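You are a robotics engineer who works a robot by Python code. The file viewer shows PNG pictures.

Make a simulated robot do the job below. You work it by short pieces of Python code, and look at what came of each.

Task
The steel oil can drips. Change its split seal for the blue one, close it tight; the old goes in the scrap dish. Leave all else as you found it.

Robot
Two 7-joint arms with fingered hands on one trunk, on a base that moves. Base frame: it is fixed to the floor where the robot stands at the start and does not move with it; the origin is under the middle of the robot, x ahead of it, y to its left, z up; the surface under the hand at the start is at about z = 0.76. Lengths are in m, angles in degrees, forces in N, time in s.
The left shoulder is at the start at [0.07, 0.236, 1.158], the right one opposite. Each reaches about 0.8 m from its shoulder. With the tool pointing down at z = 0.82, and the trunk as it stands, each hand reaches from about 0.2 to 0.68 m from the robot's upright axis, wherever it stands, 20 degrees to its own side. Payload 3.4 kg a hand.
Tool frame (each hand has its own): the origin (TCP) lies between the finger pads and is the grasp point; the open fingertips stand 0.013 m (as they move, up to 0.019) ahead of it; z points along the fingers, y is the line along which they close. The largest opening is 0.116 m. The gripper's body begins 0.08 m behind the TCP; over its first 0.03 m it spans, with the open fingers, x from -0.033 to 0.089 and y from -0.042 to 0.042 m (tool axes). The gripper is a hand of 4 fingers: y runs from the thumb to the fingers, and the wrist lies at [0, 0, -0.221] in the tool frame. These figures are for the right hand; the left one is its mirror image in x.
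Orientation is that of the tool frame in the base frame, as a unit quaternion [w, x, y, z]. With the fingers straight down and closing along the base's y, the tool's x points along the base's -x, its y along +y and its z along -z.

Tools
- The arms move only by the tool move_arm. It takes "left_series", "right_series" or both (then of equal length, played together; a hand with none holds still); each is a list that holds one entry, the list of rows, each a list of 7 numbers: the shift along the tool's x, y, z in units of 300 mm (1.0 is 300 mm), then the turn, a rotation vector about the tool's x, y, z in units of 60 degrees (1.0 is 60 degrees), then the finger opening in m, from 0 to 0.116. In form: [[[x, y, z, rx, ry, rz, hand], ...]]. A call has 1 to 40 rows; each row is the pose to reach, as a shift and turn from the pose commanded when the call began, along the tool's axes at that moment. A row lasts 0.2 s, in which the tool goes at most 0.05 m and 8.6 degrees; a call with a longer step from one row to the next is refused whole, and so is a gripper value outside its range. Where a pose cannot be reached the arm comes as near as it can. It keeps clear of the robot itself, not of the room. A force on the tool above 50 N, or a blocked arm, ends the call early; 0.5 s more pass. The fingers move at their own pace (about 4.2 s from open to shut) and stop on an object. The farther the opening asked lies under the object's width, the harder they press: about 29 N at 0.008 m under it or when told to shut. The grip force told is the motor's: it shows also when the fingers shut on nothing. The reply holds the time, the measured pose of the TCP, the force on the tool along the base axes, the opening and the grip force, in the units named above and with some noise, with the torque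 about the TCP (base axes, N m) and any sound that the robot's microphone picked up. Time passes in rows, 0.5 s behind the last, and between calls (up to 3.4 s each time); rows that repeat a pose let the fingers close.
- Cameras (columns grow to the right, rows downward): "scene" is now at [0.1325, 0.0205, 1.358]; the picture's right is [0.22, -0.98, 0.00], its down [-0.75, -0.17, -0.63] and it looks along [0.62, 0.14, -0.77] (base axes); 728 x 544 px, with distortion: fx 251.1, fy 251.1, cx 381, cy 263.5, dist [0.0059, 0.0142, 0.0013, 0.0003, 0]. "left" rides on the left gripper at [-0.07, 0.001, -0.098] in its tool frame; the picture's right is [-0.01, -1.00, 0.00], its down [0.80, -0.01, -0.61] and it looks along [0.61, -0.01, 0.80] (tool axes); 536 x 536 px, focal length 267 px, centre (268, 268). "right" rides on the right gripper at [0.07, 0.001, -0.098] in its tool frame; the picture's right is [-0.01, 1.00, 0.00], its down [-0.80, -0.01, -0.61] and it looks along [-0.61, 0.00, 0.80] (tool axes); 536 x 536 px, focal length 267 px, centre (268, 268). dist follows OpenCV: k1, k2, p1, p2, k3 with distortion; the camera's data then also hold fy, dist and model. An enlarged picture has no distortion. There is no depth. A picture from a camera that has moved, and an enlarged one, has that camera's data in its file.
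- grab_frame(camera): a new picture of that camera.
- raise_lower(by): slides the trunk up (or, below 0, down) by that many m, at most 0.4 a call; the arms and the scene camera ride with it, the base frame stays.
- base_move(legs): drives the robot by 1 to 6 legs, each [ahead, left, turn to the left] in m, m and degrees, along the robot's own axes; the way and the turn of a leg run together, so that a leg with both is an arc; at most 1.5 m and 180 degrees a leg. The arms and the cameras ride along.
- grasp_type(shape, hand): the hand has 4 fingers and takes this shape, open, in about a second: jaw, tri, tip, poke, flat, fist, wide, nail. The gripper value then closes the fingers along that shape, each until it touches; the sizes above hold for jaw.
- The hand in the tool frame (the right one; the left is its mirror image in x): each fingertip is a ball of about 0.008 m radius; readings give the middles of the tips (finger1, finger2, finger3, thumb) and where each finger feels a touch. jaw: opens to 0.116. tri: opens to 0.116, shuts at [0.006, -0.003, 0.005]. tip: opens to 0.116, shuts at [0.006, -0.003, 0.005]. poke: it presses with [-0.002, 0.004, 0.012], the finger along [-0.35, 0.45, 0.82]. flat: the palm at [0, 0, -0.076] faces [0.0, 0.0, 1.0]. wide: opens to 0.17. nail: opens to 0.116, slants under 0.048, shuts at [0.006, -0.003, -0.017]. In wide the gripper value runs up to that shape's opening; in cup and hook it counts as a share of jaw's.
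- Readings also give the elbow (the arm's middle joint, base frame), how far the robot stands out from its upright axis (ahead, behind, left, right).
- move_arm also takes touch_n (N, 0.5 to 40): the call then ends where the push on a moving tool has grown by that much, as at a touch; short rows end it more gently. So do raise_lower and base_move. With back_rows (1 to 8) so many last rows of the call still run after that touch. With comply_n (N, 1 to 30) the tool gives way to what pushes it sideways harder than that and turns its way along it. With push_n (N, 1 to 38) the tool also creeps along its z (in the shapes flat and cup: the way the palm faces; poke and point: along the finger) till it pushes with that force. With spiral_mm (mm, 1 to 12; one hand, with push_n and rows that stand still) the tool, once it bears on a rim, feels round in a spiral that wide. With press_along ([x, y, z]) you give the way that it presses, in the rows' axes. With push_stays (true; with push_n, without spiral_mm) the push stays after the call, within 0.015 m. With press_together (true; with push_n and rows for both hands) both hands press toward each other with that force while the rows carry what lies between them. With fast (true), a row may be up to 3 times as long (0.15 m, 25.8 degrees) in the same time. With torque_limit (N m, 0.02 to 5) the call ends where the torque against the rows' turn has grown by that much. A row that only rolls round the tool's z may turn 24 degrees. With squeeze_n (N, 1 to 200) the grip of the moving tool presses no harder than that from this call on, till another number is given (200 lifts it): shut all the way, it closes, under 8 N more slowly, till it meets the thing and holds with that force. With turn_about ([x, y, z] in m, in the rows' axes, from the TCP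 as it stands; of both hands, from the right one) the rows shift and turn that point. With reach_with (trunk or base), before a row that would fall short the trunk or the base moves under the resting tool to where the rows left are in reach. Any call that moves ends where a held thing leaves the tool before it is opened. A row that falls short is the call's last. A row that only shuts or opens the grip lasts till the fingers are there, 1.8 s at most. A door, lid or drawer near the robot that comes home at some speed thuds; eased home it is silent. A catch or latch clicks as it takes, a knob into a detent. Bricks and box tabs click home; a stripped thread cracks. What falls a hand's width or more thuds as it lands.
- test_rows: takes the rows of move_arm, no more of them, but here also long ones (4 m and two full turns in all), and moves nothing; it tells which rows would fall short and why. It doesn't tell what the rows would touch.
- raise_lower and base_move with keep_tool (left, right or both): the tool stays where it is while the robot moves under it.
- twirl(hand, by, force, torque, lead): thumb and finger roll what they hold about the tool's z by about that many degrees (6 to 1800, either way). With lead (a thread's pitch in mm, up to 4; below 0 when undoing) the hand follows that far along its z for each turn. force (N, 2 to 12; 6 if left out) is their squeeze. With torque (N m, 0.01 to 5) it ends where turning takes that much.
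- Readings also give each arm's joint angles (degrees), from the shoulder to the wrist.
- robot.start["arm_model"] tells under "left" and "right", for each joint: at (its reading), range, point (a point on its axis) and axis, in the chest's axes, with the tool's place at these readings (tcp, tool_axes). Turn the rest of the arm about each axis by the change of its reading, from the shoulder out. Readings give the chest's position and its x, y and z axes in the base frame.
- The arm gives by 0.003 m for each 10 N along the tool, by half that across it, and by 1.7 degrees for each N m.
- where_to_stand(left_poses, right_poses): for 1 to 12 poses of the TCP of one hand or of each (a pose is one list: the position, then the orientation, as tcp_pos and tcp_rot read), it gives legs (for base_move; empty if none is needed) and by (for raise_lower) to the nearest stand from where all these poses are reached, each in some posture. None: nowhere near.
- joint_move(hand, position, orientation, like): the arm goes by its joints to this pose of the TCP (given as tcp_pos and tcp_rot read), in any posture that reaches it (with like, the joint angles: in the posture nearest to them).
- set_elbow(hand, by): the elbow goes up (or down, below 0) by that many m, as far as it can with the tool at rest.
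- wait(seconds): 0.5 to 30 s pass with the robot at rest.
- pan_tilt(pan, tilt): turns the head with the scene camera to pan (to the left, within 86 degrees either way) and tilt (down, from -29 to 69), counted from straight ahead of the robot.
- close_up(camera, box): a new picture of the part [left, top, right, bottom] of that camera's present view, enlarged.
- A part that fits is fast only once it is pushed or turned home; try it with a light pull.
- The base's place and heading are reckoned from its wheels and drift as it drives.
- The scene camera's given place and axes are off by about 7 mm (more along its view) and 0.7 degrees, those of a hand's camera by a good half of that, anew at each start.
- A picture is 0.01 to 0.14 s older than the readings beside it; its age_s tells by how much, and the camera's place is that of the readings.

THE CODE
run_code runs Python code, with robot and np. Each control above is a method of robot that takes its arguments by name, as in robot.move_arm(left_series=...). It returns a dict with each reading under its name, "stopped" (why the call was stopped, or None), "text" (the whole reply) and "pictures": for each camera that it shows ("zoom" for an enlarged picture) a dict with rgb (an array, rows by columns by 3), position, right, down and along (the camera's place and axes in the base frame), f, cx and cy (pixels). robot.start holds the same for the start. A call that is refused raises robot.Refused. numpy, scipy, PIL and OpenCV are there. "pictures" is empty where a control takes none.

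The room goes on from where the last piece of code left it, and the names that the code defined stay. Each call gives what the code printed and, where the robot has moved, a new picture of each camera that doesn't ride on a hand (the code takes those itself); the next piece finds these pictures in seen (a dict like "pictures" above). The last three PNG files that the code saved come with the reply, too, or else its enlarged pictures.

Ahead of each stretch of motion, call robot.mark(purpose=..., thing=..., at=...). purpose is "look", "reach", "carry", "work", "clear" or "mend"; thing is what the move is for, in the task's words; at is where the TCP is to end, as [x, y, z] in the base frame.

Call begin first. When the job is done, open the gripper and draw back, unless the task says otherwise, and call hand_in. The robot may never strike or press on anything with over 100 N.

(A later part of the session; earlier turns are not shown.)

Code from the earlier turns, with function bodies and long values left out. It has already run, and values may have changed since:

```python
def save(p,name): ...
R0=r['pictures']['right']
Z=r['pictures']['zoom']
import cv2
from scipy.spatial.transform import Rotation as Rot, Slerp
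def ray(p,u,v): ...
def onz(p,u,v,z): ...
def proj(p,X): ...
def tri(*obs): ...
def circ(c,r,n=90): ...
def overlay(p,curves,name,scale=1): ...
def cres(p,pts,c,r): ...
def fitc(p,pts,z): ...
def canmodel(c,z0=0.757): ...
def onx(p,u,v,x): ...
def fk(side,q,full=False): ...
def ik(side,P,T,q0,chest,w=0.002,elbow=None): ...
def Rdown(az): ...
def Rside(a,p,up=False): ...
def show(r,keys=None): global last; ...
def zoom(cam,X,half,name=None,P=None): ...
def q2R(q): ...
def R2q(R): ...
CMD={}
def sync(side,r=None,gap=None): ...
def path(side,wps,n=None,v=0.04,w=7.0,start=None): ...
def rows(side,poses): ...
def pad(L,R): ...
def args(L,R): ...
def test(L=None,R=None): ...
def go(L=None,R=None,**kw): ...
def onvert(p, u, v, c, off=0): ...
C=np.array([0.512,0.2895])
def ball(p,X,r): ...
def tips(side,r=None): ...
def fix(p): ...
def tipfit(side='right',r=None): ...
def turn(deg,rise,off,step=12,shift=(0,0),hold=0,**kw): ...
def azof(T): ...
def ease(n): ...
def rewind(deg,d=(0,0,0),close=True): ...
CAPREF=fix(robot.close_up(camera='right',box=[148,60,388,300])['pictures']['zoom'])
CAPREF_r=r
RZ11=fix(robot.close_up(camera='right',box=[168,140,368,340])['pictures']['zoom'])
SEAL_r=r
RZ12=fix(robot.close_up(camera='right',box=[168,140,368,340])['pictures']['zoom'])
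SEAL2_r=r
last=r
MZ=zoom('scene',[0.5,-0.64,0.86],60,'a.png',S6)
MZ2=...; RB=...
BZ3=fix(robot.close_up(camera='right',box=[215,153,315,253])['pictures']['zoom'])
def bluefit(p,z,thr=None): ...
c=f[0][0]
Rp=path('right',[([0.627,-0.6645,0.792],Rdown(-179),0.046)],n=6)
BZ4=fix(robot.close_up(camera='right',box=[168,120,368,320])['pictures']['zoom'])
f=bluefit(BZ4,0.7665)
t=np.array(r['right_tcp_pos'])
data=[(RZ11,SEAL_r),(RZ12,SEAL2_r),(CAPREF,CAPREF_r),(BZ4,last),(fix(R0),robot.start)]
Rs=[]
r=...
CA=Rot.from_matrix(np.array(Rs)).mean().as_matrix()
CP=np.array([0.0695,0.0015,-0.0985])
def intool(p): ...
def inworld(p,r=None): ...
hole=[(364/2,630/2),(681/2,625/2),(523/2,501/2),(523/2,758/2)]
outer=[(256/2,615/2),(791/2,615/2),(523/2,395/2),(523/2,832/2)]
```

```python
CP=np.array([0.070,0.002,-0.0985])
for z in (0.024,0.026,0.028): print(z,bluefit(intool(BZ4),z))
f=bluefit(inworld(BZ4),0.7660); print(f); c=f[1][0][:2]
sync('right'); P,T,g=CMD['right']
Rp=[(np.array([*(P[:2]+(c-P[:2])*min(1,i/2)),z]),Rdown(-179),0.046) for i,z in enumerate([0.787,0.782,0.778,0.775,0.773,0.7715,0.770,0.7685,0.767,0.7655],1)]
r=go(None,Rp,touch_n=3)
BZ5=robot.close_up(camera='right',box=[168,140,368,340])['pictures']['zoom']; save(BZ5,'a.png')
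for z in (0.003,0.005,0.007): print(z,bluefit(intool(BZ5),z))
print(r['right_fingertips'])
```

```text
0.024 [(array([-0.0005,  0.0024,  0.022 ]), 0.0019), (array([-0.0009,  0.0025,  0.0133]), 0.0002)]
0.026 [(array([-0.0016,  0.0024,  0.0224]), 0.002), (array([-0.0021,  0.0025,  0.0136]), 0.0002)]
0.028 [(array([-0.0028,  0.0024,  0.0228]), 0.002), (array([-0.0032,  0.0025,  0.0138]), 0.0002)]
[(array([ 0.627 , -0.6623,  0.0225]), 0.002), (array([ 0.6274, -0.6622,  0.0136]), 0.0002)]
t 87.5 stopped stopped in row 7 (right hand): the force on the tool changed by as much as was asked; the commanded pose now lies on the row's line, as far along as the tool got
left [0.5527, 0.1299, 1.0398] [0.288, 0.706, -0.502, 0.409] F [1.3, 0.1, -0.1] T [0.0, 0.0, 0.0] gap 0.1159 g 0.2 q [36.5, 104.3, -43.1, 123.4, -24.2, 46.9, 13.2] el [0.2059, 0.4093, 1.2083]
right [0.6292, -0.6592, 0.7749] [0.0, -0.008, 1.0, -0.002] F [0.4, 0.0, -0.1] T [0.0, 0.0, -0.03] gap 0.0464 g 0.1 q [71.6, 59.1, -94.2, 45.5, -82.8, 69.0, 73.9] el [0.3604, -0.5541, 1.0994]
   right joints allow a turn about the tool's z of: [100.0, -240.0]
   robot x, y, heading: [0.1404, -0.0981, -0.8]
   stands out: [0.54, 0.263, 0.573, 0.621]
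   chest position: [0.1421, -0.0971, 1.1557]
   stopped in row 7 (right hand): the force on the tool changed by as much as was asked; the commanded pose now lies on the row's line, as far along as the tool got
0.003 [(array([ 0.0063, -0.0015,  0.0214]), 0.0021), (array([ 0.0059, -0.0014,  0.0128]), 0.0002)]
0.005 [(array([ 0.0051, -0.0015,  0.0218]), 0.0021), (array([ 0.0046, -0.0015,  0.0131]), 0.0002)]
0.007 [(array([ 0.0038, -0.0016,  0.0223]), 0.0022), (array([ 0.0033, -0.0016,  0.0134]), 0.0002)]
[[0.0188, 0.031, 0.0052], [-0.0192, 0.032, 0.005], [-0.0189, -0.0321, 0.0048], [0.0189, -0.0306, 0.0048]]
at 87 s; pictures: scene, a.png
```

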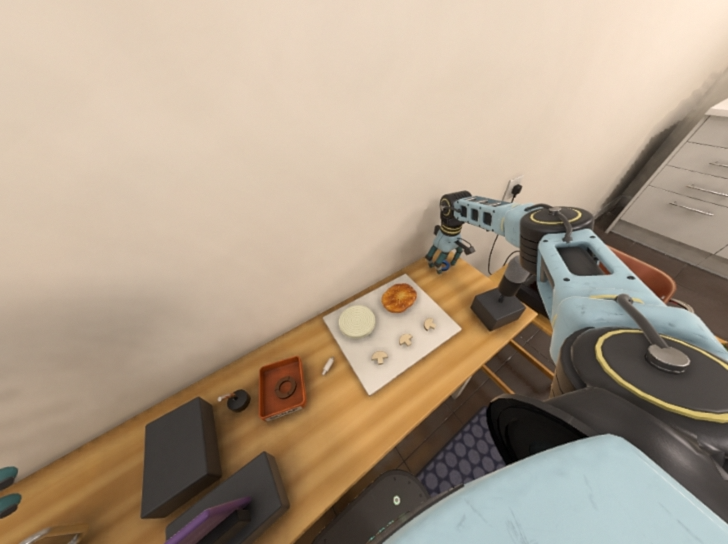

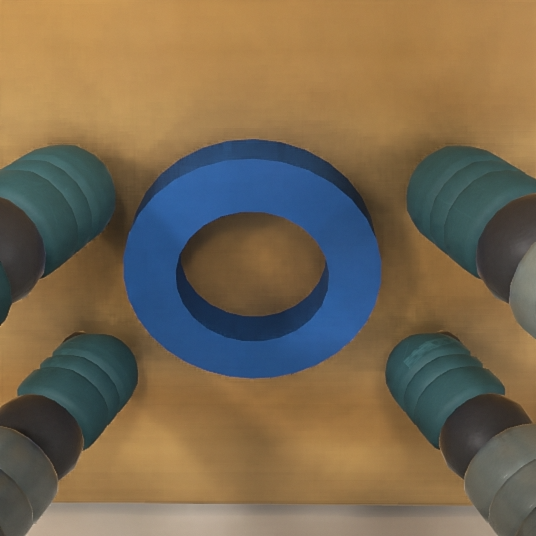

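```python
P,T,g=CMD['right']
G=P+T@np.array([0.0033,-0.0014,0])
r=go(None,[(G+[0,0,0.0003],T,0.040)])
BZ5=robot.close_up(camera='right',box=[168,140,368,340])['pictures']['zoom']; save(BZ5,'a.png')
for z in (0.005,0.007): print(z,bluefit(intool(BZ5),z))
f=bluefit(intool(BZ5),0.007)[1][0]
if abs(f[0])<0.0015 and abs(f[1])<0.002:
    r=go(None,[(G,T,0.040)]*3,push_n=4)
    BZ5=robot.close_up(camera='right',box=[168,140,368,340])['pictures']['zoom']; save(BZ5,'b.png')
    for z in (0.003,0.005,0.007): print(z,bluefit(intool(BZ5),z))
    print(r['right_fingertips'])
```

```text
t 88.2 stopped None
left [0.5526, 0.1301, 1.04] [0.288, 0.706, -0.502, 0.409] F [0.3, 0.3, -0.9] T [0.02, 0.01, 0.0] gap 0.1159 g 0.0 q [36.5, 104.3, -43.1, 123.4, -24.2, 46.9, 13.2] el [0.2059, 0.4093, 1.2083]
right [0.625, -0.6604, 0.7734] [0.0, -0.008, 1.0, -0.002] F [-0.2, -0.3, 2.0] T [-0.01, -0.01, 0.01] gap 0.0381 g 0.0 q [71.5, 60.0, -94.3, 46.7, -82.9, 68.8, 74.1] el [0.3583, -0.5559, 1.1036]
   right_touch: [[0.0178, 0.0281, 0.0138], -, -, [0.0157, -0.0301, 0.0137]]
   right joints allow a turn about the tool's z of: [100.0, -240.0]
   robot x, y, heading: [0.1404, -0.0981, -0.8]
   stands out: [0.536, 0.263, 0.573, 0.62]
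   chest position: [0.142, -0.097, 1.1558]
0.005 [(array([ 0.0014, -0.0003,  0.0219]), 0.0021), (array([ 0.0009, -0.0003,  0.0131]), 0.0002)]
0.007 [(array([ 0.0001, -0.0004,  0.0223]), 0.0022), (array([-0.0004, -0.0003,  0.0134]), 0.0002)]
t 88.9 stopped None
left [0.5537, 0.1289, 1.0411] [0.288, 0.706, -0.502, 0.409] F [-0.7, -0.6, 0.6] T [0.04, -0.01, 0.0] gap 0.1159 g 0.0 q [36.5, 104.3, -43.1, 123.4, -24.3, 46.9, 13.2] el [0.2059, 0.4093, 1.2083]
right [0.625, -0.6603, 0.7733] [0.0, -0.008, 1.0, -0.002] F [0.8, 0.0, 3.8] T [0.05, 0.03, 0.02] gap 0.0408 g 0.0 q [71.4, 59.9, -94.2, 46.5, -82.7, 68.7, 73.9] el [0.3583, -0.5559, 1.1036]
   left_mean force: [0.24, -0.23, -0.18]
   right_mean force: [0.75, 0.48, 2.65]
   right_touch: [[0.0186, 0.0315, 0.013], [-0.0192, 0.0298, 0.0124], [-0.019, -0.0292, 0.0144], -]
   right joints allow a turn about the tool's z of: [100.0, -240.0]
   robot x, y, heading: [0.1404, -0.0981, -0.8]
   stands out: [0.536, 0.263, 0.573, 0.621]
   chest position: [0.1409, -0.0961, 1.1549]
0.003 [(array([ 0.0026, -0.0003,  0.0214]), 0.0024), (array([ 0.0021, -0.0003,  0.0129]), 0.0002)]
0.005 [(array([ 0.0012, -0.0003,  0.0219]), 0.0024), (array([ 0.0007, -0.0003,  0.0132]), 0.0002)]
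0.007 [(array([-0.0001, -0.0004,  0.0223]), 0.0025), (array([-0.0006, -0.0003,  0.0134]), 0.0002)]
[[0.0194, 0.0282, 0.0045], [-0.0191, 0.028, 0.0036], [-0.0194, -0.0283, 0.0053], [0.0186, -0.028, 0.0042]]
at 89 s; pictures: scene, a.png, b.png
```

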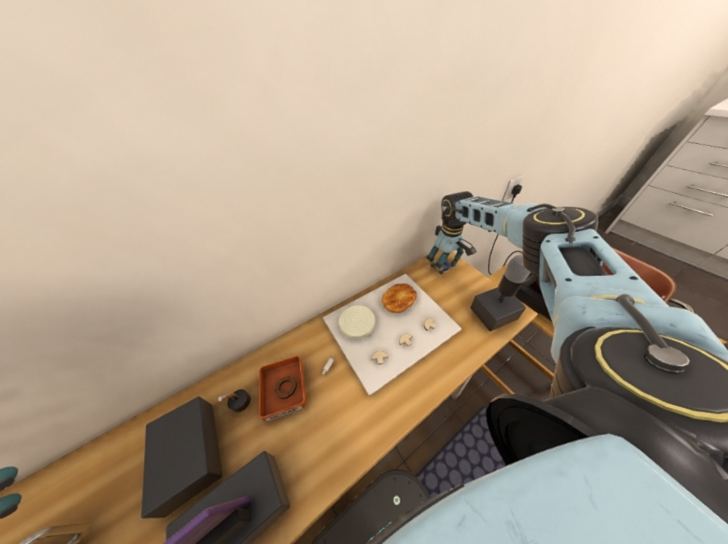

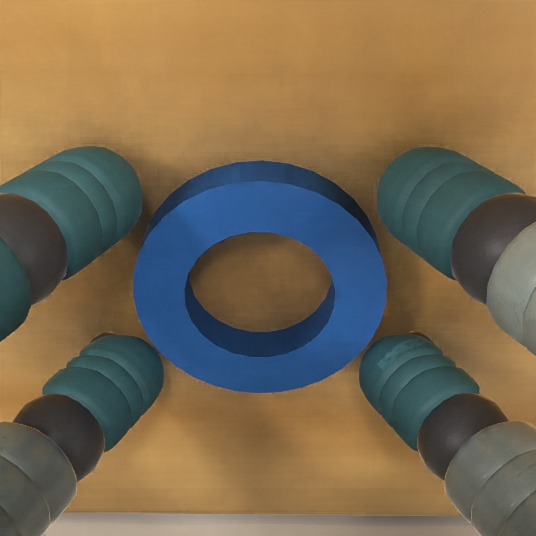

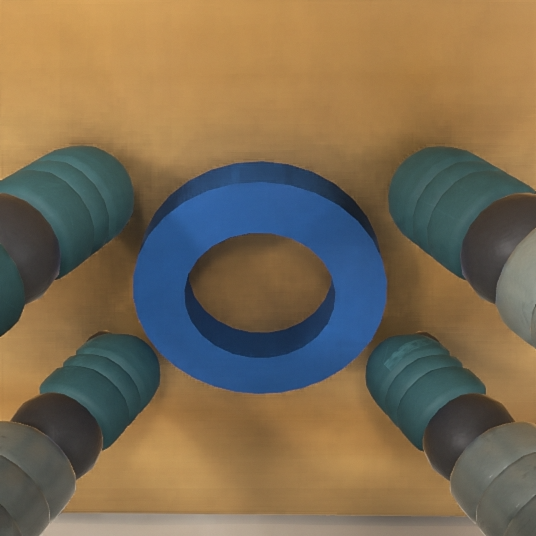

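```python
P,T,g=CMD['right']
r=go(None,[(P-[0,0,0.0006],T,0.02)]*2,squeeze_n=9)
print(r['right_fingertips'],tipfit())
BZ5=robot.close_up(camera='right',box=[168,140,368,340])['pictures']['zoom']; save(BZ5,'b.png')
for z in (0.003,0.005,0.007): print(z,bluefit(intool(BZ5),z))
```

```text
t 90.1 stopped None
left [0.5538, 0.1289, 1.0411] [0.288, 0.706, -0.502, 0.409] F [0.1, -0.1, -0.4] T [0.0, -0.02, -0.02] gap 0.1159 g 0.1 q [36.5, 104.3, -43.1, 123.4, -24.3, 46.9, 13.2] el [0.2059, 0.4093, 1.2083]
right [0.6242, -0.6605, 0.7737] [0.0, -0.009, 1.0, -0.001] F [0.0, 1.1, 2.7] T [0.03, -0.01, 0.0] gap 0.0267 g 9.4 q [71.3, 59.9, -94.2, 46.5, -82.7, 68.7, 73.8] el [0.3583, -0.5559, 1.1036]
   right_touch: [[0.0135, 0.0144, 0.0053], [-0.0158, 0.0169, 0.0065], [-0.0151, -0.0185, 0.0054], [0.0155, -0.0135, 0.0055]]
   right joints allow a turn about the tool's z of: [100.0, -240.0]
   robot x, y, heading: [0.1404, -0.0981, -0.8]
   stands out: [0.536, 0.263, 0.574, 0.617]
   chest position: [0.1408, -0.096, 1.1548]
[[0.0191, 0.0191, 0.0046], [-0.0188, 0.0208, 0.004], [-0.019, -0.0216, 0.0034], [0.0197, -0.0191, 0.004]] [-0.0009 -0.0004  0.0278]
0.003 [(array([0.0026, 0.0003, 0.0205]), 0.0043), (array([ 0.0026, -0.0001,  0.0129]), 0.0002)]
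0.005 [(array([0.0013, 0.0002, 0.0209]), 0.0044), (array([ 0.0013, -0.0001,  0.0131]), 0.0002)]
0.007 [(array([-0.    ,  0.0002,  0.0213]), 0.0045), (array([-0.0001, -0.0001,  0.0134]), 0.0002)]
at 90 s; pictures: scene, b.png
```

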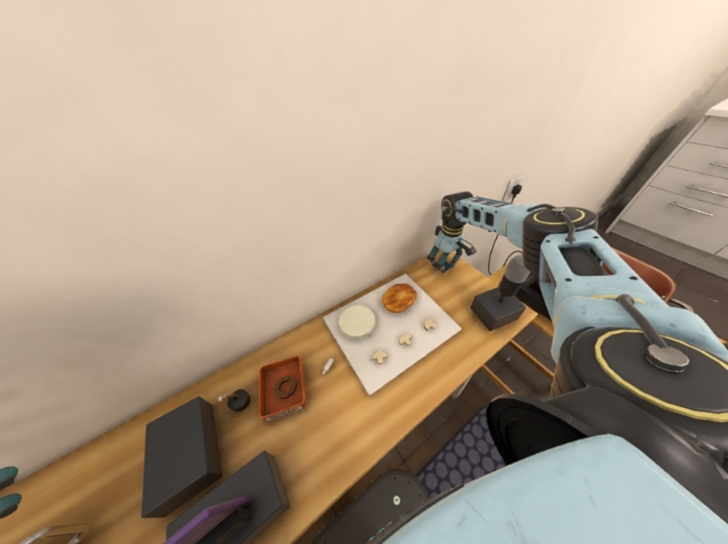

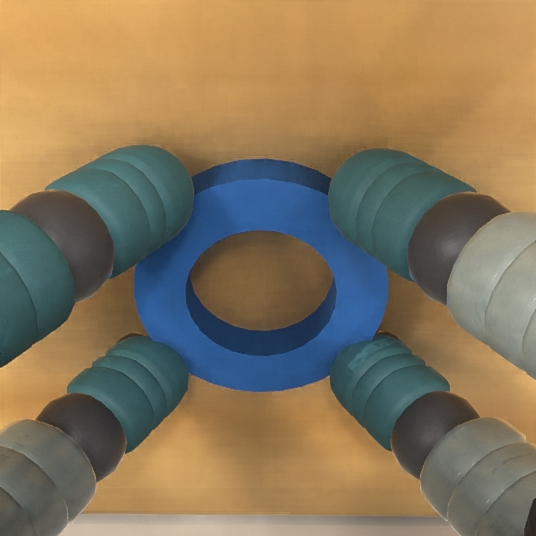

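```python
robot.mark(purpose='carry',thing='blue seal',at=[0.512,0.289,0.902])
P,T,g=CMD['right']
r=go(None,[(P+[0,0,z],T,g) for z in (0.004,0.011,0.019,0.028)])
print(r['right_fingertips'],tipfit())
BZ6=robot.close_up(camera='right',box=[168,140,368,340])['pictures']['zoom']; save(BZ6,'b.png')
for z in (0.005,0.007): print(z,bluefit(intool(BZ6),z))
z=zoom('scene',r['right_tcp_pos'],25,'a.png')
```

```text
t 92.0 stopped None
left [0.553, 0.1299, 1.0419] [0.288, 0.706, -0.502, 0.409] F [0.3, -0.3, 0.1] T [0.02, -0.01, -0.02] gap 0.1159 g 0.1 q [36.5, 104.3, -43.1, 123.4, -24.2, 46.9, 13.2] el [0.2059, 0.4093, 1.2083]
right [0.6241, -0.6597, 0.7983] [0.0, -0.008, 1.0, -0.002] F [-0.1, -0.1, -0.5] T [0.04, 0.01, 0.0] gap 0.0266 g 9.4 q [74.5, 63.0, -94.0, 51.5, -84.6, 71.6, 76.2] el [0.3483, -0.5665, 1.1136]
   right_touch: [[0.0134, 0.0149, 0.0066], [-0.0155, 0.0159, 0.0055], [-0.0142, -0.0189, 0.0064], [0.0159, -0.0147, 0.0058]]
   right joints allow a turn about the tool's z of: [90.0, -240.0]
   robot x, y, heading: [0.1404, -0.0981, -0.8]
   stands out: [0.534, 0.263, 0.573, 0.617]
   chest position: [0.1426, -0.0971, 1.1554]
[[0.0189, 0.0178, 0.0036], [-0.0195, 0.02, 0.0044], [-0.019, -0.0216, 0.0034], [0.0197, -0.0191, 0.004]] [-0.0012 -0.0008  0.0276]
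0.005 [(array([0.0019, 0.0002, 0.0208]), 0.0048), (array([ 0.0015, -0.0003,  0.0131]), 0.0003)]
0.007 [(array([0.0006, 0.0001, 0.0212]), 0.0049), (array([ 0.0002, -0.0003,  0.0133]), 0.0003)]
at 92 s; pictures: scene, b.png, a.png
```

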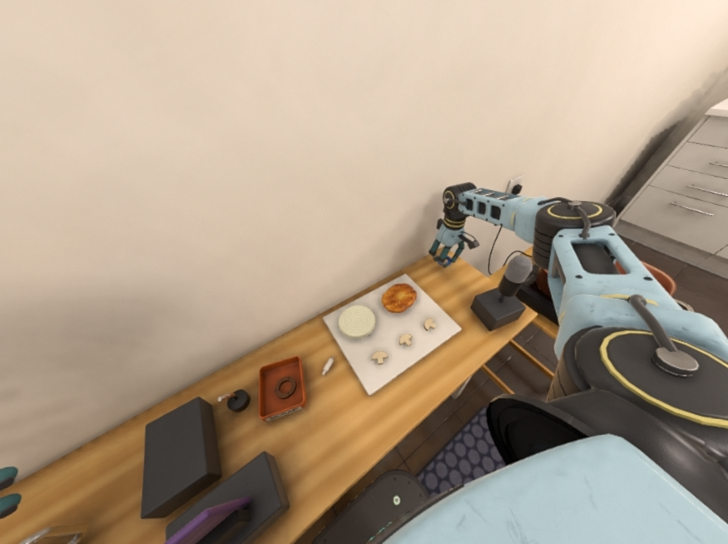

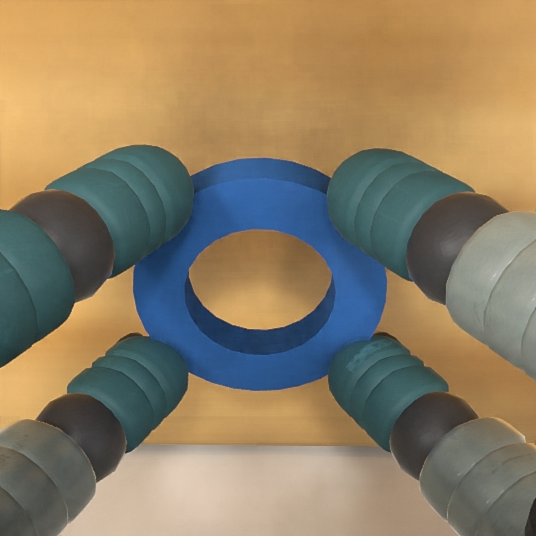

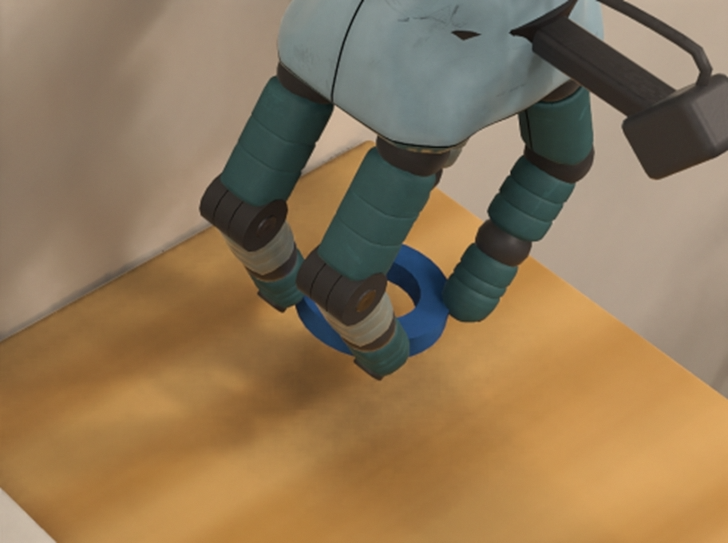

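```python
P,T,g=CMD['right']
r=go(None,path('right',[([0.62,-0.645,0.875],T,g)],n=4))
r=robot.base_move(legs=[[-0.088,0.258,0.5]]); show(r)
r=robot.pan_tilt(pan=8,tilt=48); show(r)
BZ7=robot.close_up(camera='right',box=[168,140,368,340])['pictures']['zoom']; save(BZ7,'b.png')
for z in (0.005,0.007): print(z,bluefit(intool(BZ7),z))
SZ11=zoom('scene',[*C,0.87],40,'a.png')
SZ12=zoom('scene',[0.57,-0.02,0.79],45,'c.png')
```

```text
t 93.4 stopped None
left [0.5532, 0.1299, 1.0417] [0.288, 0.706, -0.502, 0.409] F [0.4, -0.3, -0.4] T [0.0, 0.0, -0.01] gap 0.1159 g 0.1 q [36.5, 104.3, -43.1, 123.4, -24.3, 46.9, 13.2] el [0.2059, 0.4093, 1.2083]
right [0.6204, -0.6457, 0.8735] [-0.001, -0.009, 1.0, -0.001] F [-0.2, 0.1, 0.3] T [-0.02, 0.0, 0.03] gap 0.0266 g 9.3 q [83.1, 69.8, -91.6, 64.1, -88.9, 81.8, 82.6] el [0.3205, -0.5821, 1.14]
   right_touch: [[0.0135, 0.0149, 0.0052], [-0.0142, 0.0163, 0.0059], [-0.0157, -0.0181, 0.0062], [0.0161, -0.0152, 0.006]]
   right joints allow a turn about the tool's z of: [90.0, -250.0]
   robot x, y, heading: [0.1404, -0.0981, -0.8]
   stands out: [0.527, 0.263, 0.573, 0.602]
   chest position: [0.1427, -0.0971, 1.1554]
t 95.7 stopped stopped in leg 1: the held thing left the tool; the commanded pose is now the measured one
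left [0.5216, 0.2427, 1.0397] [0.288, 0.707, -0.499, 0.41] F [0.1, 0.7, 0.0] T [-0.04, -0.03, 0.02] gap 0.1158 g 0.0 q [36.7, 104.7, -43.4, 123.5, -23.9, 47.0, 12.8] el [0.1693, 0.5161, 1.2108]
right [0.594, -0.5338, 0.8773] [-0.003, -0.012, 1.0, -0.003] F [-0.4, 0.1, 0.1] T [0.0, -0.01, -0.01] gap 0.0196 g 0.0 q [83.3, 70.1, -91.5, 64.6, -88.9, 82.0, 82.7] el [0.2923, -0.4777, 1.1373]
   robot x, y, heading: [0.1104, 0.0089, -0.4]
   stands out: [0.527, 0.263, 0.575, 0.597]
   chest position: [0.1121, 0.0118, 1.1548]
   stopped in leg 1: the held thing left the tool; the commanded pose is now the measured one
t 97.2 stopped None
left [0.5196, 0.2392, 1.0404] [0.287, 0.707, -0.5, 0.41] F [0.1, -0.3, -0.5] T [0.02, -0.01, 0.01] gap 0.1158 g 0.1 q [36.6, 104.5, -43.3, 123.4, -24.0, 47.0, 12.9] el [0.1678, 0.5127, 1.207]
right [0.5915, -0.5359, 0.8754] [-0.003, -0.012, 1.0, -0.002] F [-0.4, 0.3, 0.2] T [0.01, 0.01, 0.01] gap 0.0197 g 0.1 q [83.2, 70.0, -91.5, 64.3, -88.9, 82.0, 82.6] el [0.2923, -0.4777, 1.1373]
   robot x, y, heading: [0.1103, 0.0087, -0.4]
   stands out: [0.527, 0.263, 0.573, 0.6]
   chest position: [0.1105, 0.0084, 1.1553]
0.005 [(array([ 0.0405, -0.0171,  0.0104]), 0.0021), (array([ 0.0417, -0.017 ,  0.0068]), 0.0001)]
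0.007 [(array([ 0.0399, -0.0175,  0.0106]), 0.0022), (array([ 0.0412, -0.0174,  0.0069]), 0.0001)]
at 97 s; pictures: scene, b.png, a.png, c.png
```

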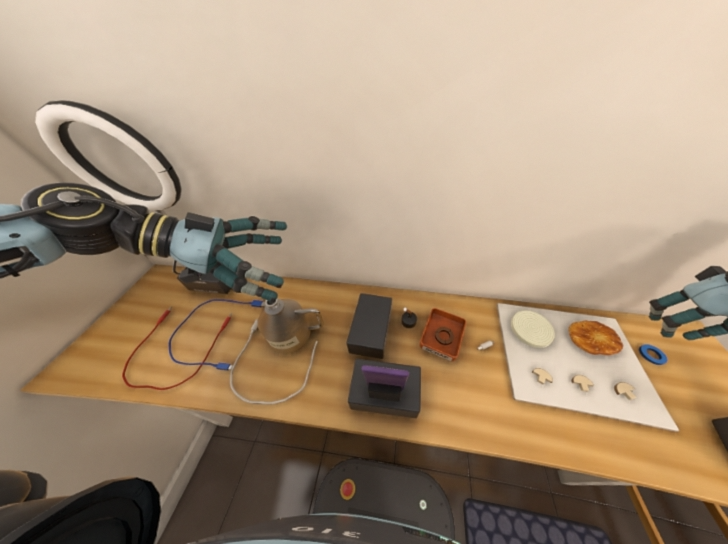

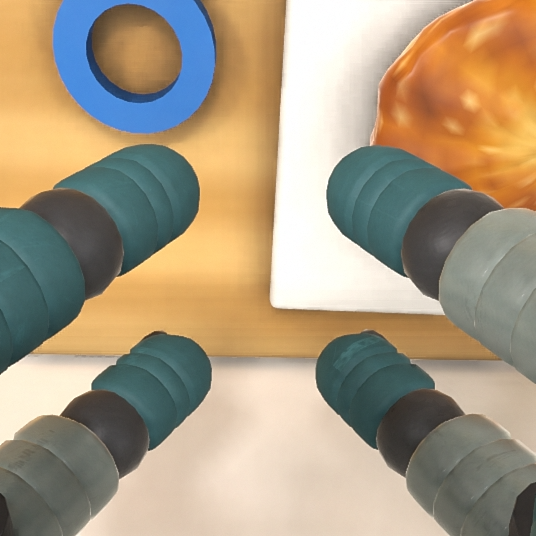

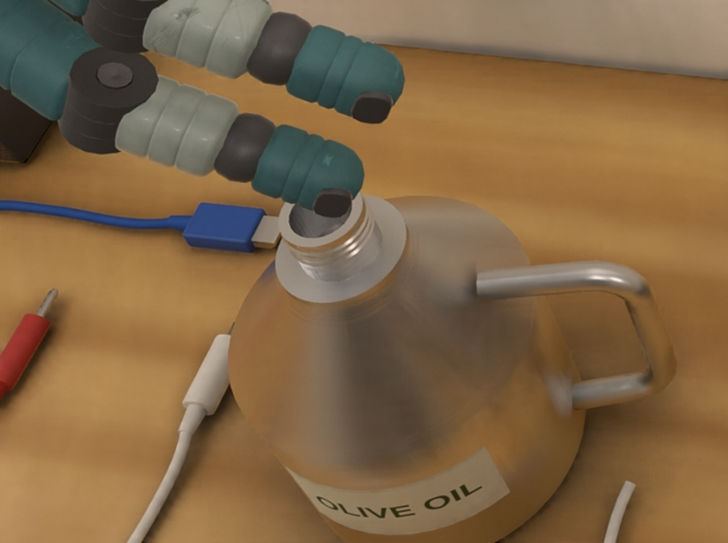

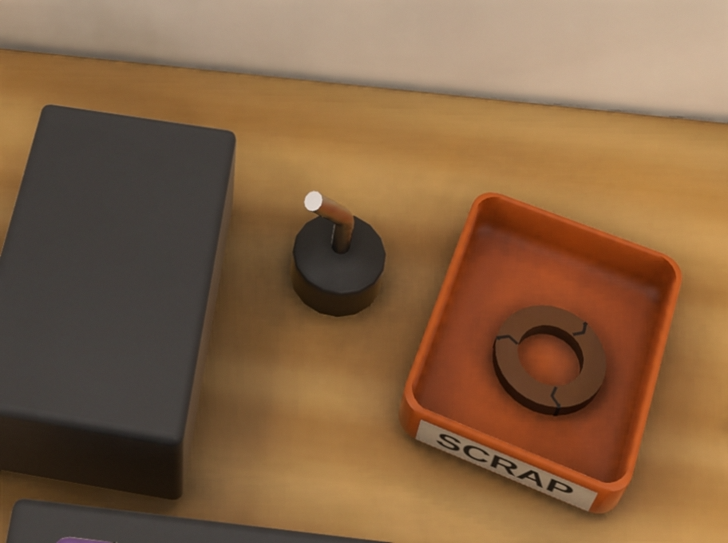

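```python
p=robot.close_up(camera='right',box=[168,105,268,205])['pictures']['zoom']
f=bluefit(inworld(p),0.768); print(f); B=f[1][0][:2]
print('board edge',onz(inworld(BZ7),284,30,0.766),onz(inworld(BZ7),272,300,0.766))
robot.mark(purpose='mend',thing='blue seal',at=[float(B[0]),float(B[1]),0.77])
sync('right'); sync('left')
Rp=path('right',[([B[0],B[1]+0.006,0.805],Rdown(-90),0.052)])
test(None,Rp+[(np.array([B[0],B[1]+0.006,0.76]),Rdown(-90),0.052)])
print(ik('right',np.array([B[0],B[1],0.76]),Rdown(-90),np.array(last['right_joint angles']),np.array(last['chest position'])))
```

```text
[(array([ 0.5781, -0.5726,  0.0221]), 0.0002), (array([ 0.5781, -0.5725,  0.0134]), 0.0002)]
board edge [ 0.5714 -0.5311  0.766 ] [ 0.6602 -0.5328  0.766 ]
every row is in reach
right fingertips at the last pose, as now bent (base frame): [[0.561, -0.587, 0.755], [0.561, -0.549, 0.754], [0.597, -0.549, 0.756], [0.597, -0.587, 0.755]]
(array([ 67.,  62., -90.,  45., -83.,  68., -18.]), 0.0, array([ 0.319, -0.458,  1.094]))
at 97 s; pictures: scene, 200_zoom.png
```

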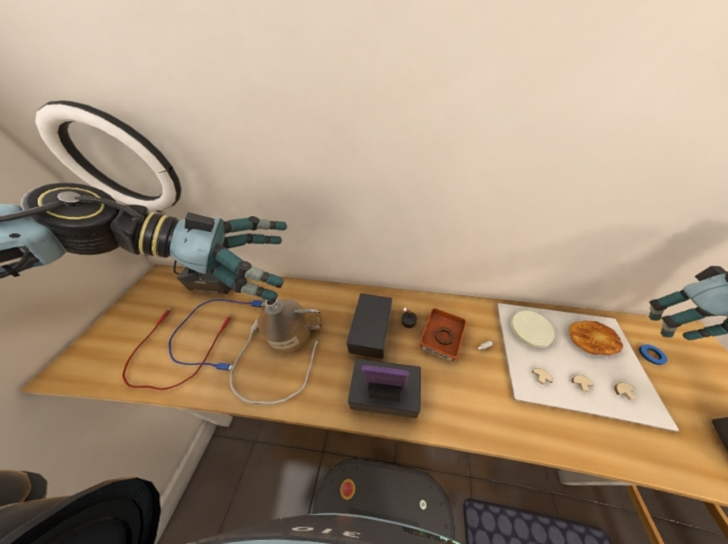

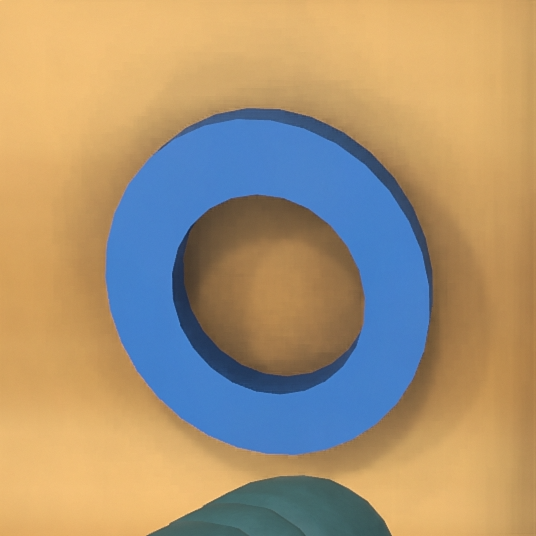

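```python
r=robot.grasp_type(shape='nail',hand='right'); show(r); print(r['right_fingertips'])
sync('right',gap=0.052)
Rp=path('right',[([B[0],B[1]+0.006,0.805],Rdown(-90),0.052)])
r=go(None,Rp); print(r['right_fingertips'])
p=robot.grab_frame(camera='right')['pictures']['right']; save(p,'a.png')
BZ8=robot.close_up(camera='right',box=[148,120,388,360])['pictures']['zoom']; save(BZ8,'b.png')
print(bluefit(inworld(BZ8),0.768))
z=zoom('scene',r['right_tcp_pos'],45,'c.png')
```

```text
t 98.1 stopped None
left [0.5195, 0.2393, 1.0404] [0.287, 0.707, -0.5, 0.41] F [0.4, -0.1, -0.3] T [0.0, -0.02, 0.02] gap 0.1158 g 0.0 q [36.6, 104.5, -43.3, 123.4, -24.0, 47.0, 12.9] el [0.17, 0.5151, 1.2056]
right [0.5914, -0.5359, 0.8754] [-0.003, -0.012, 1.0, -0.002] F [-0.5, -0.8, -0.1] T [0.02, 0.01, -0.01] gap 0.1147 g 0.0 q [83.2, 70.0, -91.5, 64.4, -88.9, 82.0, 82.6] el [0.2923, -0.4777, 1.1373]
   robot x, y, heading: [0.1103, 0.0087, -0.4]
   stands out: [0.527, 0.263, 0.573, 0.618]
   chest position: [0.1105, 0.0084, 1.1553]
[[0.019, 0.0643, 0.0048], [-0.019, 0.0631, 0.0062], [-0.019, -0.0622, 0.0064], [0.019, -0.0653, 0.0051]]
t 102.3 stopped None
left [0.5196, 0.2392, 1.0404] [0.287, 0.707, -0.5, 0.41] F [-1.0, 0.1, -0.3] T [0.02, 0.01, 0.01] gap 0.1158 g 0.1 q [36.6, 104.5, -43.3, 123.4, -24.0, 47.0, 12.9] el [0.17, 0.5151, 1.2056]
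right [0.5798, -0.5673, 0.8043] [0.0, -0.705, 0.709, 0.0] F [-0.2, -0.3, 0.3] T [0.0, 0.03, -0.03] gap 0.0522 g 0.2 q [72.2, 67.0, -89.8, 53.7, -85.9, 72.9, -13.9] el [0.3018, -0.4692, 1.1132]
   right joints allow a turn about the tool's z of: [180.0, -150.0]
   robot x, y, heading: [0.1103, 0.0087, -0.4]
   stands out: [0.549, 0.263, 0.573, 0.67]
   chest position: [0.1105, 0.0084, 1.1553]
[[0.0195, 0.0312, -0.0111], [-0.0188, 0.0321, -0.0098], [-0.0192, -0.0315, -0.0103], [0.019, -0.0316, -0.0117]]
[(array([ 0.5819, -0.5753,  0.0219]), 0.0003), (array([ 0.582 , -0.5752,  0.0135]), 0.0002)]
at 102 s; pictures: scene, a.png, b.png, c.png
```

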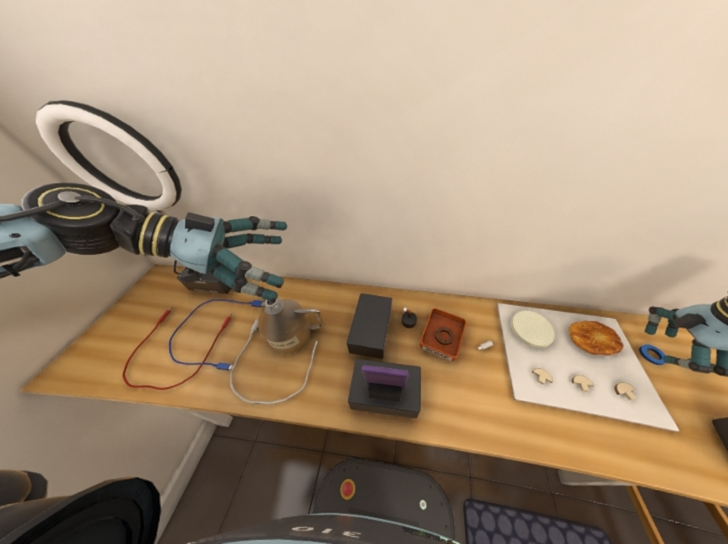

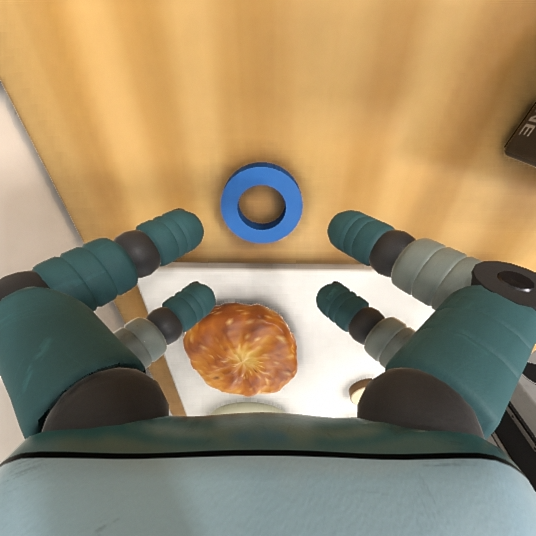

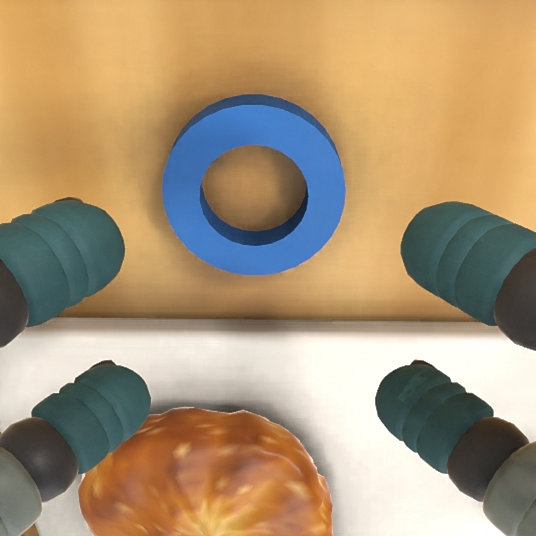

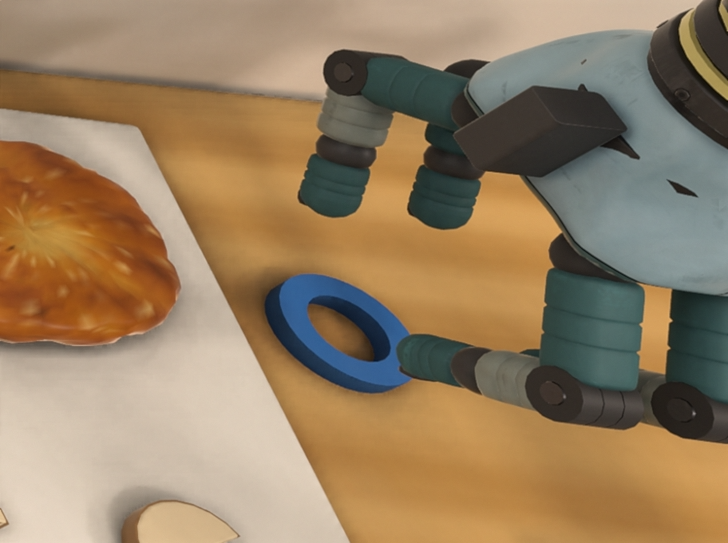

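```python
for z in (0.034,0.036): print(z,bluefit(intool(BZ8),z))
B=np.array([0.582,-0.5755])
sync('right'); P,T,g=CMD['right']
r=go(None,path('right',[([*B,0.772],Rdown(-90),0.038)],n=3)); print(r['right_fingertips'])
BZ9=robot.close_up(camera='right',box=[148,140,388,380])['pictures']['zoom']; save(BZ9,'a.png')
for z in (0.001,0.003,0.005): print(z,bluefit(intool(BZ9),z))
z=zoom('scene',[0.582,-0.575,0.78],25,'c.png')
```

```text
0.034 [(array([ 0.009 , -0.0021,  0.0215]), 0.0003), (array([ 0.009 , -0.0022,  0.0132]), 0.0002)]
0.036 [(array([ 0.0081, -0.0021,  0.0218]), 0.0003), (array([ 0.0081, -0.0022,  0.0134]), 0.0002)]
t 103.4 stopped None
left [0.5195, 0.2392, 1.0404] [0.287, 0.707, -0.5, 0.41] F [0.9, 0.1, -1.0] T [0.0, -0.04, 0.02] gap 0.1158 g 0.0 q [36.6, 104.6, -43.3, 123.5, -24.0, 47.0, 12.9] el [0.1684, 0.5139, 1.2077]
right [0.5819, -0.5742, 0.7708] [-0.002, 0.708, -0.706, 0.0] F [0.2, -0.3, 0.3] T [-0.02, 0.01, -0.02] gap 0.0416 g 4.5 q [67.9, 61.9, -89.4, 44.5, -83.2, 69.1, -19.3] el [0.3207, -0.4581, 1.0977]
   right joints allow a turn about the tool's z of: [190.0, -150.0]
   robot x, y, heading: [0.1103, 0.0087, -0.4]
   stands out: [0.552, 0.263, 0.572, 0.678]
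   chest position: [0.1105, 0.0084, 1.1553]
[[0.0188, 0.0264, -0.0151], [-0.019, 0.0246, -0.0155], [-0.0188, -0.0253, -0.015], [0.0186, -0.0254, -0.0147]]
0.001 [(array([0.0016, 0.0007, 0.0212]), 0.0004), (array([0.0014, 0.0009, 0.013 ]), 0.0003)]
0.003 [(array([0.0002, 0.0006, 0.0216]), 0.0004), (array([0.    , 0.0009, 0.0132]), 0.0003)]
0.005 [(array([-0.0012,  0.0006,  0.0221]), 0.0004), (array([-0.0014,  0.0008,  0.0135]), 0.0003)]
at 103 s; pictures: scene, a.png, c.png
```

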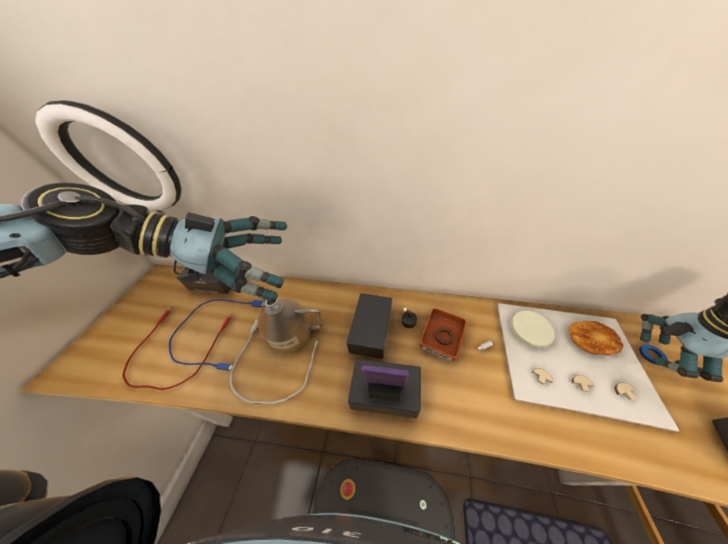

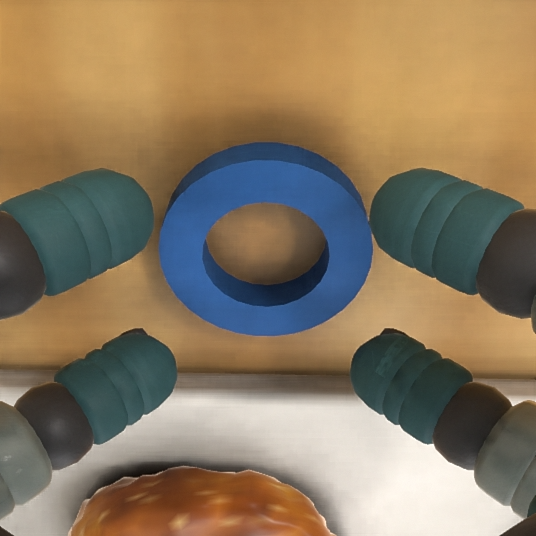

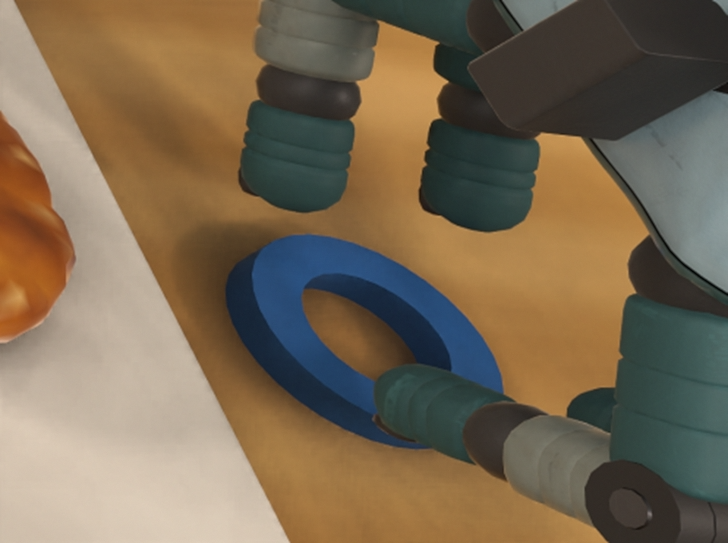

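```python
P,T,g=CMD['right']; d=T@np.array([-0.0005,0.0007,0])
r=go(None,[(P+d-[0,0,z],T,0.045) for z in (0.005,0.009,0.012,0.014,0.0155,0.017,0.0185,0.020,0.0215,0.023,0.0245)],touch_n=3); print(r['right_fingertips'])
BZ9=robot.close_up(camera='right',box=[148,160,388,400])['pictures']['zoom']; save(BZ9,'a.png')
for z in (-0.015,-0.013,-0.011): print(z,bluefit(intool(BZ9),z))
z=zoom('scene',[0.582,-0.575,0.77],25,'c.png')
```

```text
t 105.5 stopped stopped in row 8 (right hand): the force on the tool changed by as much as was asked; the commanded pose now lies on the row's line, as far along as the tool got
left [0.5196, 0.2392, 1.0403] [0.287, 0.707, -0.5, 0.41] F [-0.3, 0.5, 0.0] T [0.03, 0.01, 0.04] gap 0.1158 g 0.2 q [36.6, 104.5, -43.3, 123.4, -24.0, 47.0, 12.9] el [0.1712, 0.5155, 1.2099]
right [0.5809, -0.5773, 0.7558] [-0.002, 0.708, -0.706, 0.0] F [0.4, 0.8, 0.0] T [0.01, -0.02, 0.03] gap 0.0441 g 0.0 q [65.8, 60.2, -89.2, 41.8, -82.3, 67.3, -20.5] el [0.3237, -0.4522, 1.0894]
   right joints allow a turn about the tool's z of: [190.0, -150.0]
   robot x, y, heading: [0.1103, 0.0087, -0.4]
   stands out: [0.551, 0.263, 0.573, 0.678]
   chest position: [0.1105, 0.0084, 1.1553]
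   stopped in row 8 (right hand): the force on the tool changed by as much as was asked; the commanded pose now lies on the row's line, as far along as the tool got
[[0.0193, 0.0275, -0.0153], [-0.0193, 0.0269, -0.0152], [-0.0187, -0.0279, -0.0134], [0.019, -0.0276, -0.0155]]
-0.015 [(array([ 0.002 , -0.0004,  0.0212]), 0.0003), (array([ 0.0018, -0.0004,  0.0129]), 0.0002)]
-0.013 [(array([ 0.0004, -0.0005,  0.0217]), 0.0003), (array([ 0.0002, -0.0004,  0.0132]), 0.0002)]
-0.011 [(array([-0.0013, -0.0005,  0.0222]), 0.0003), (array([-0.0014, -0.0005,  0.0135]), 0.0002)]
at 105 s; pictures: scene, a.png, c.png
```

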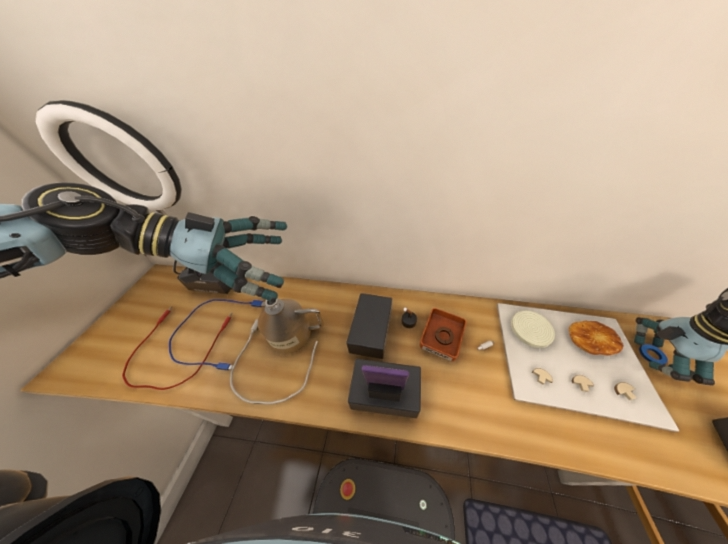

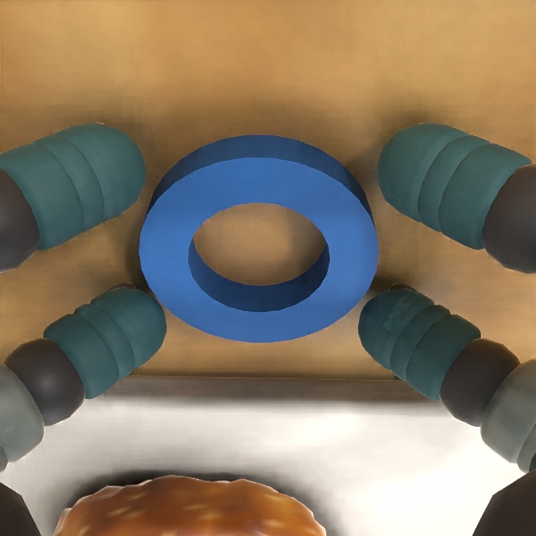

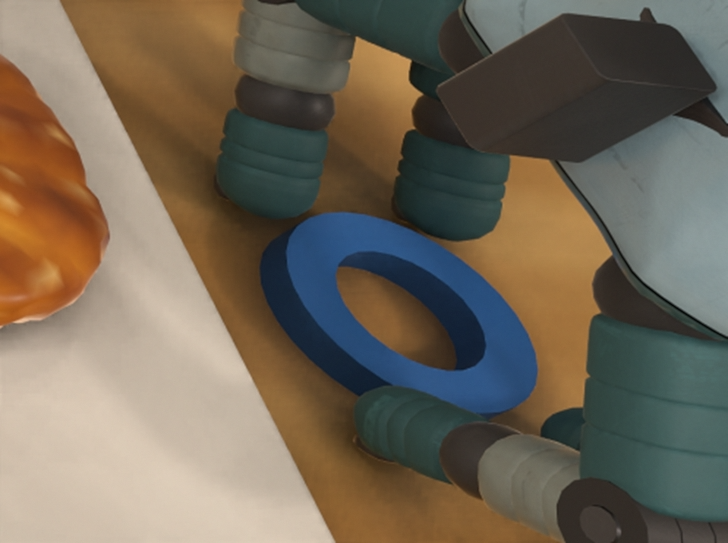

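```python
P,T,g=CMD['right']
r=go(None,[(P,T,0.044)]*4+[(P,T,0.02)]*6,push_n=5,squeeze_n=6); print(r['right_fingertips'],tipfit())
BZ9=robot.close_up(camera='right',box=[148,160,388,400])['pictures']['zoom']; save(BZ9,'a.png')
for z in (-0.015,-0.013,-0.011): print(z,bluefit(intool(BZ9),z))
z=zoom('scene',[0.582,-0.575,0.77],25,'c.png')
```

```text
t 108.8 stopped None
left [0.5196, 0.2403, 1.0397] [0.287, 0.707, -0.5, 0.41] F [-0.6, -1.0, 0.4] T [0.0, 0.01, -0.01] gap 0.1158 g 0.0 q [36.6, 104.5, -43.3, 123.4, -24.1, 47.0, 12.9] el [0.1712, 0.5155, 1.2099]
right [0.5811, -0.5765, 0.7522] [-0.004, 0.708, -0.706, 0.002] F [0.0, 0.2, 6.0] T [0.09, 0.01, -0.01] gap 0.0284 g 5.9 q [65.1, 59.2, -88.9, 39.8, -81.7, 66.9, -21.7] el [0.3254, -0.4488, 1.088]
   left_mean force: [0.06, -0.09, 0.1]
   right_mean force: [0.05, 0.07, 3.07]
   right_touch: [[0.0146, 0.0145, -0.0168], [-0.0151, 0.0183, -0.0148], [-0.0156, -0.0187, -0.0148], [0.0133, -0.0173, -0.0162]]
   right joints allow a turn about the tool's z of: [190.0, -150.0]
   robot x, y, heading: [0.1103, 0.0087, -0.4]
   stands out: [0.549, 0.263, 0.574, 0.678]
   chest position: [0.1106, 0.0096, 1.1545]
[[0.0185, 0.0202, -0.0191], [-0.0195, 0.0216, -0.0184], [-0.0186, -0.0218, -0.0179], [0.0173, -0.0211, -0.0184]] [-0.0012  0.0002  0.0281]
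-0.015 [(array([-0.0007, -0.0006,  0.0214]), 0.0035), (array([-0.0008, -0.0002,  0.0134]), 0.0002)]
-0.013 [(array([-0.0024, -0.0007,  0.0219]), 0.0035), (array([-0.0025, -0.0003,  0.0137]), 0.0002)]
-0.011 [(array([-0.0041, -0.0007,  0.0224]), 0.0036), (array([-0.0042, -0.0003,  0.0141]), 0.0002)]
at 109 s; pictures: scene, a.png, c.png
```

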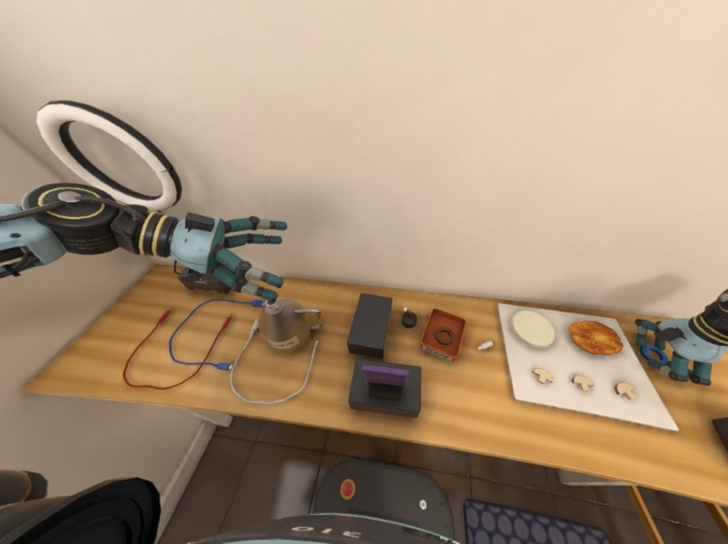

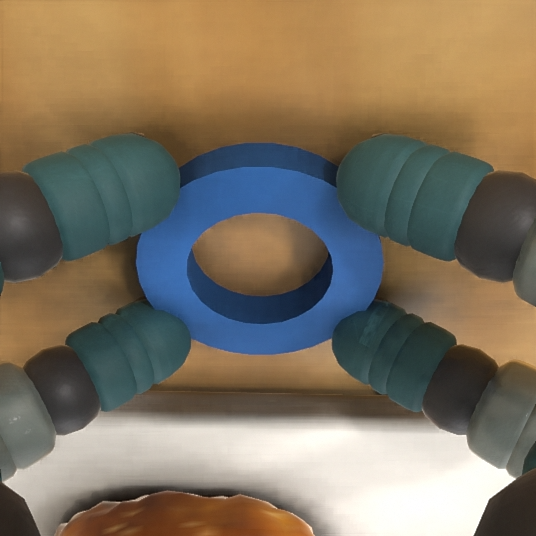

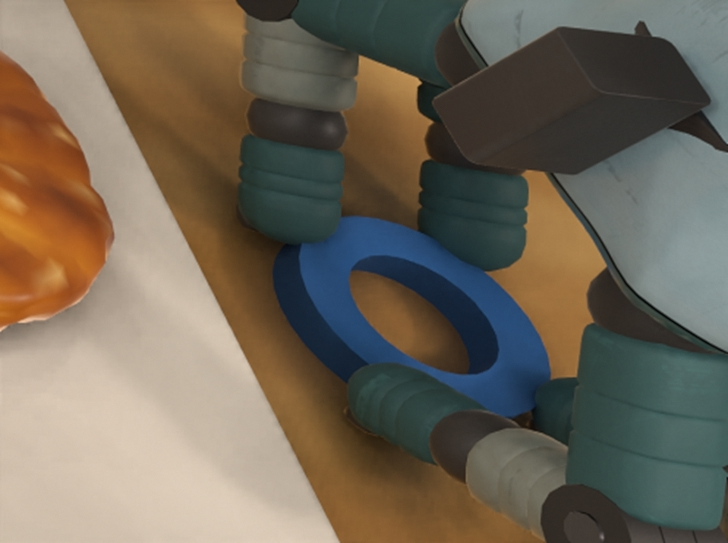

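```python
N1=robot.close_up(camera='right',box=[180,260,270,350])['pictures']['zoom']
ft=np.array(last['right_fingertips'])
def seg(a,b): return np.array([a,b],float)
cur=[ball(intool(N1),ft[2],0.008)]+[np.array([ft[2]+[0.004,dy,0.0105]]) for dy in (-0.005,0,0.005)]
overlay(intool(N1),cur,'a.png',2)
N2=zoom('scene',[0.57,-0.565,0.768],12,'b.png')
N3=zoom('scene',tips('left')[2],22,'c.png')
```

```text
at 109 s; pictures: a.png, b.png, c.png
```

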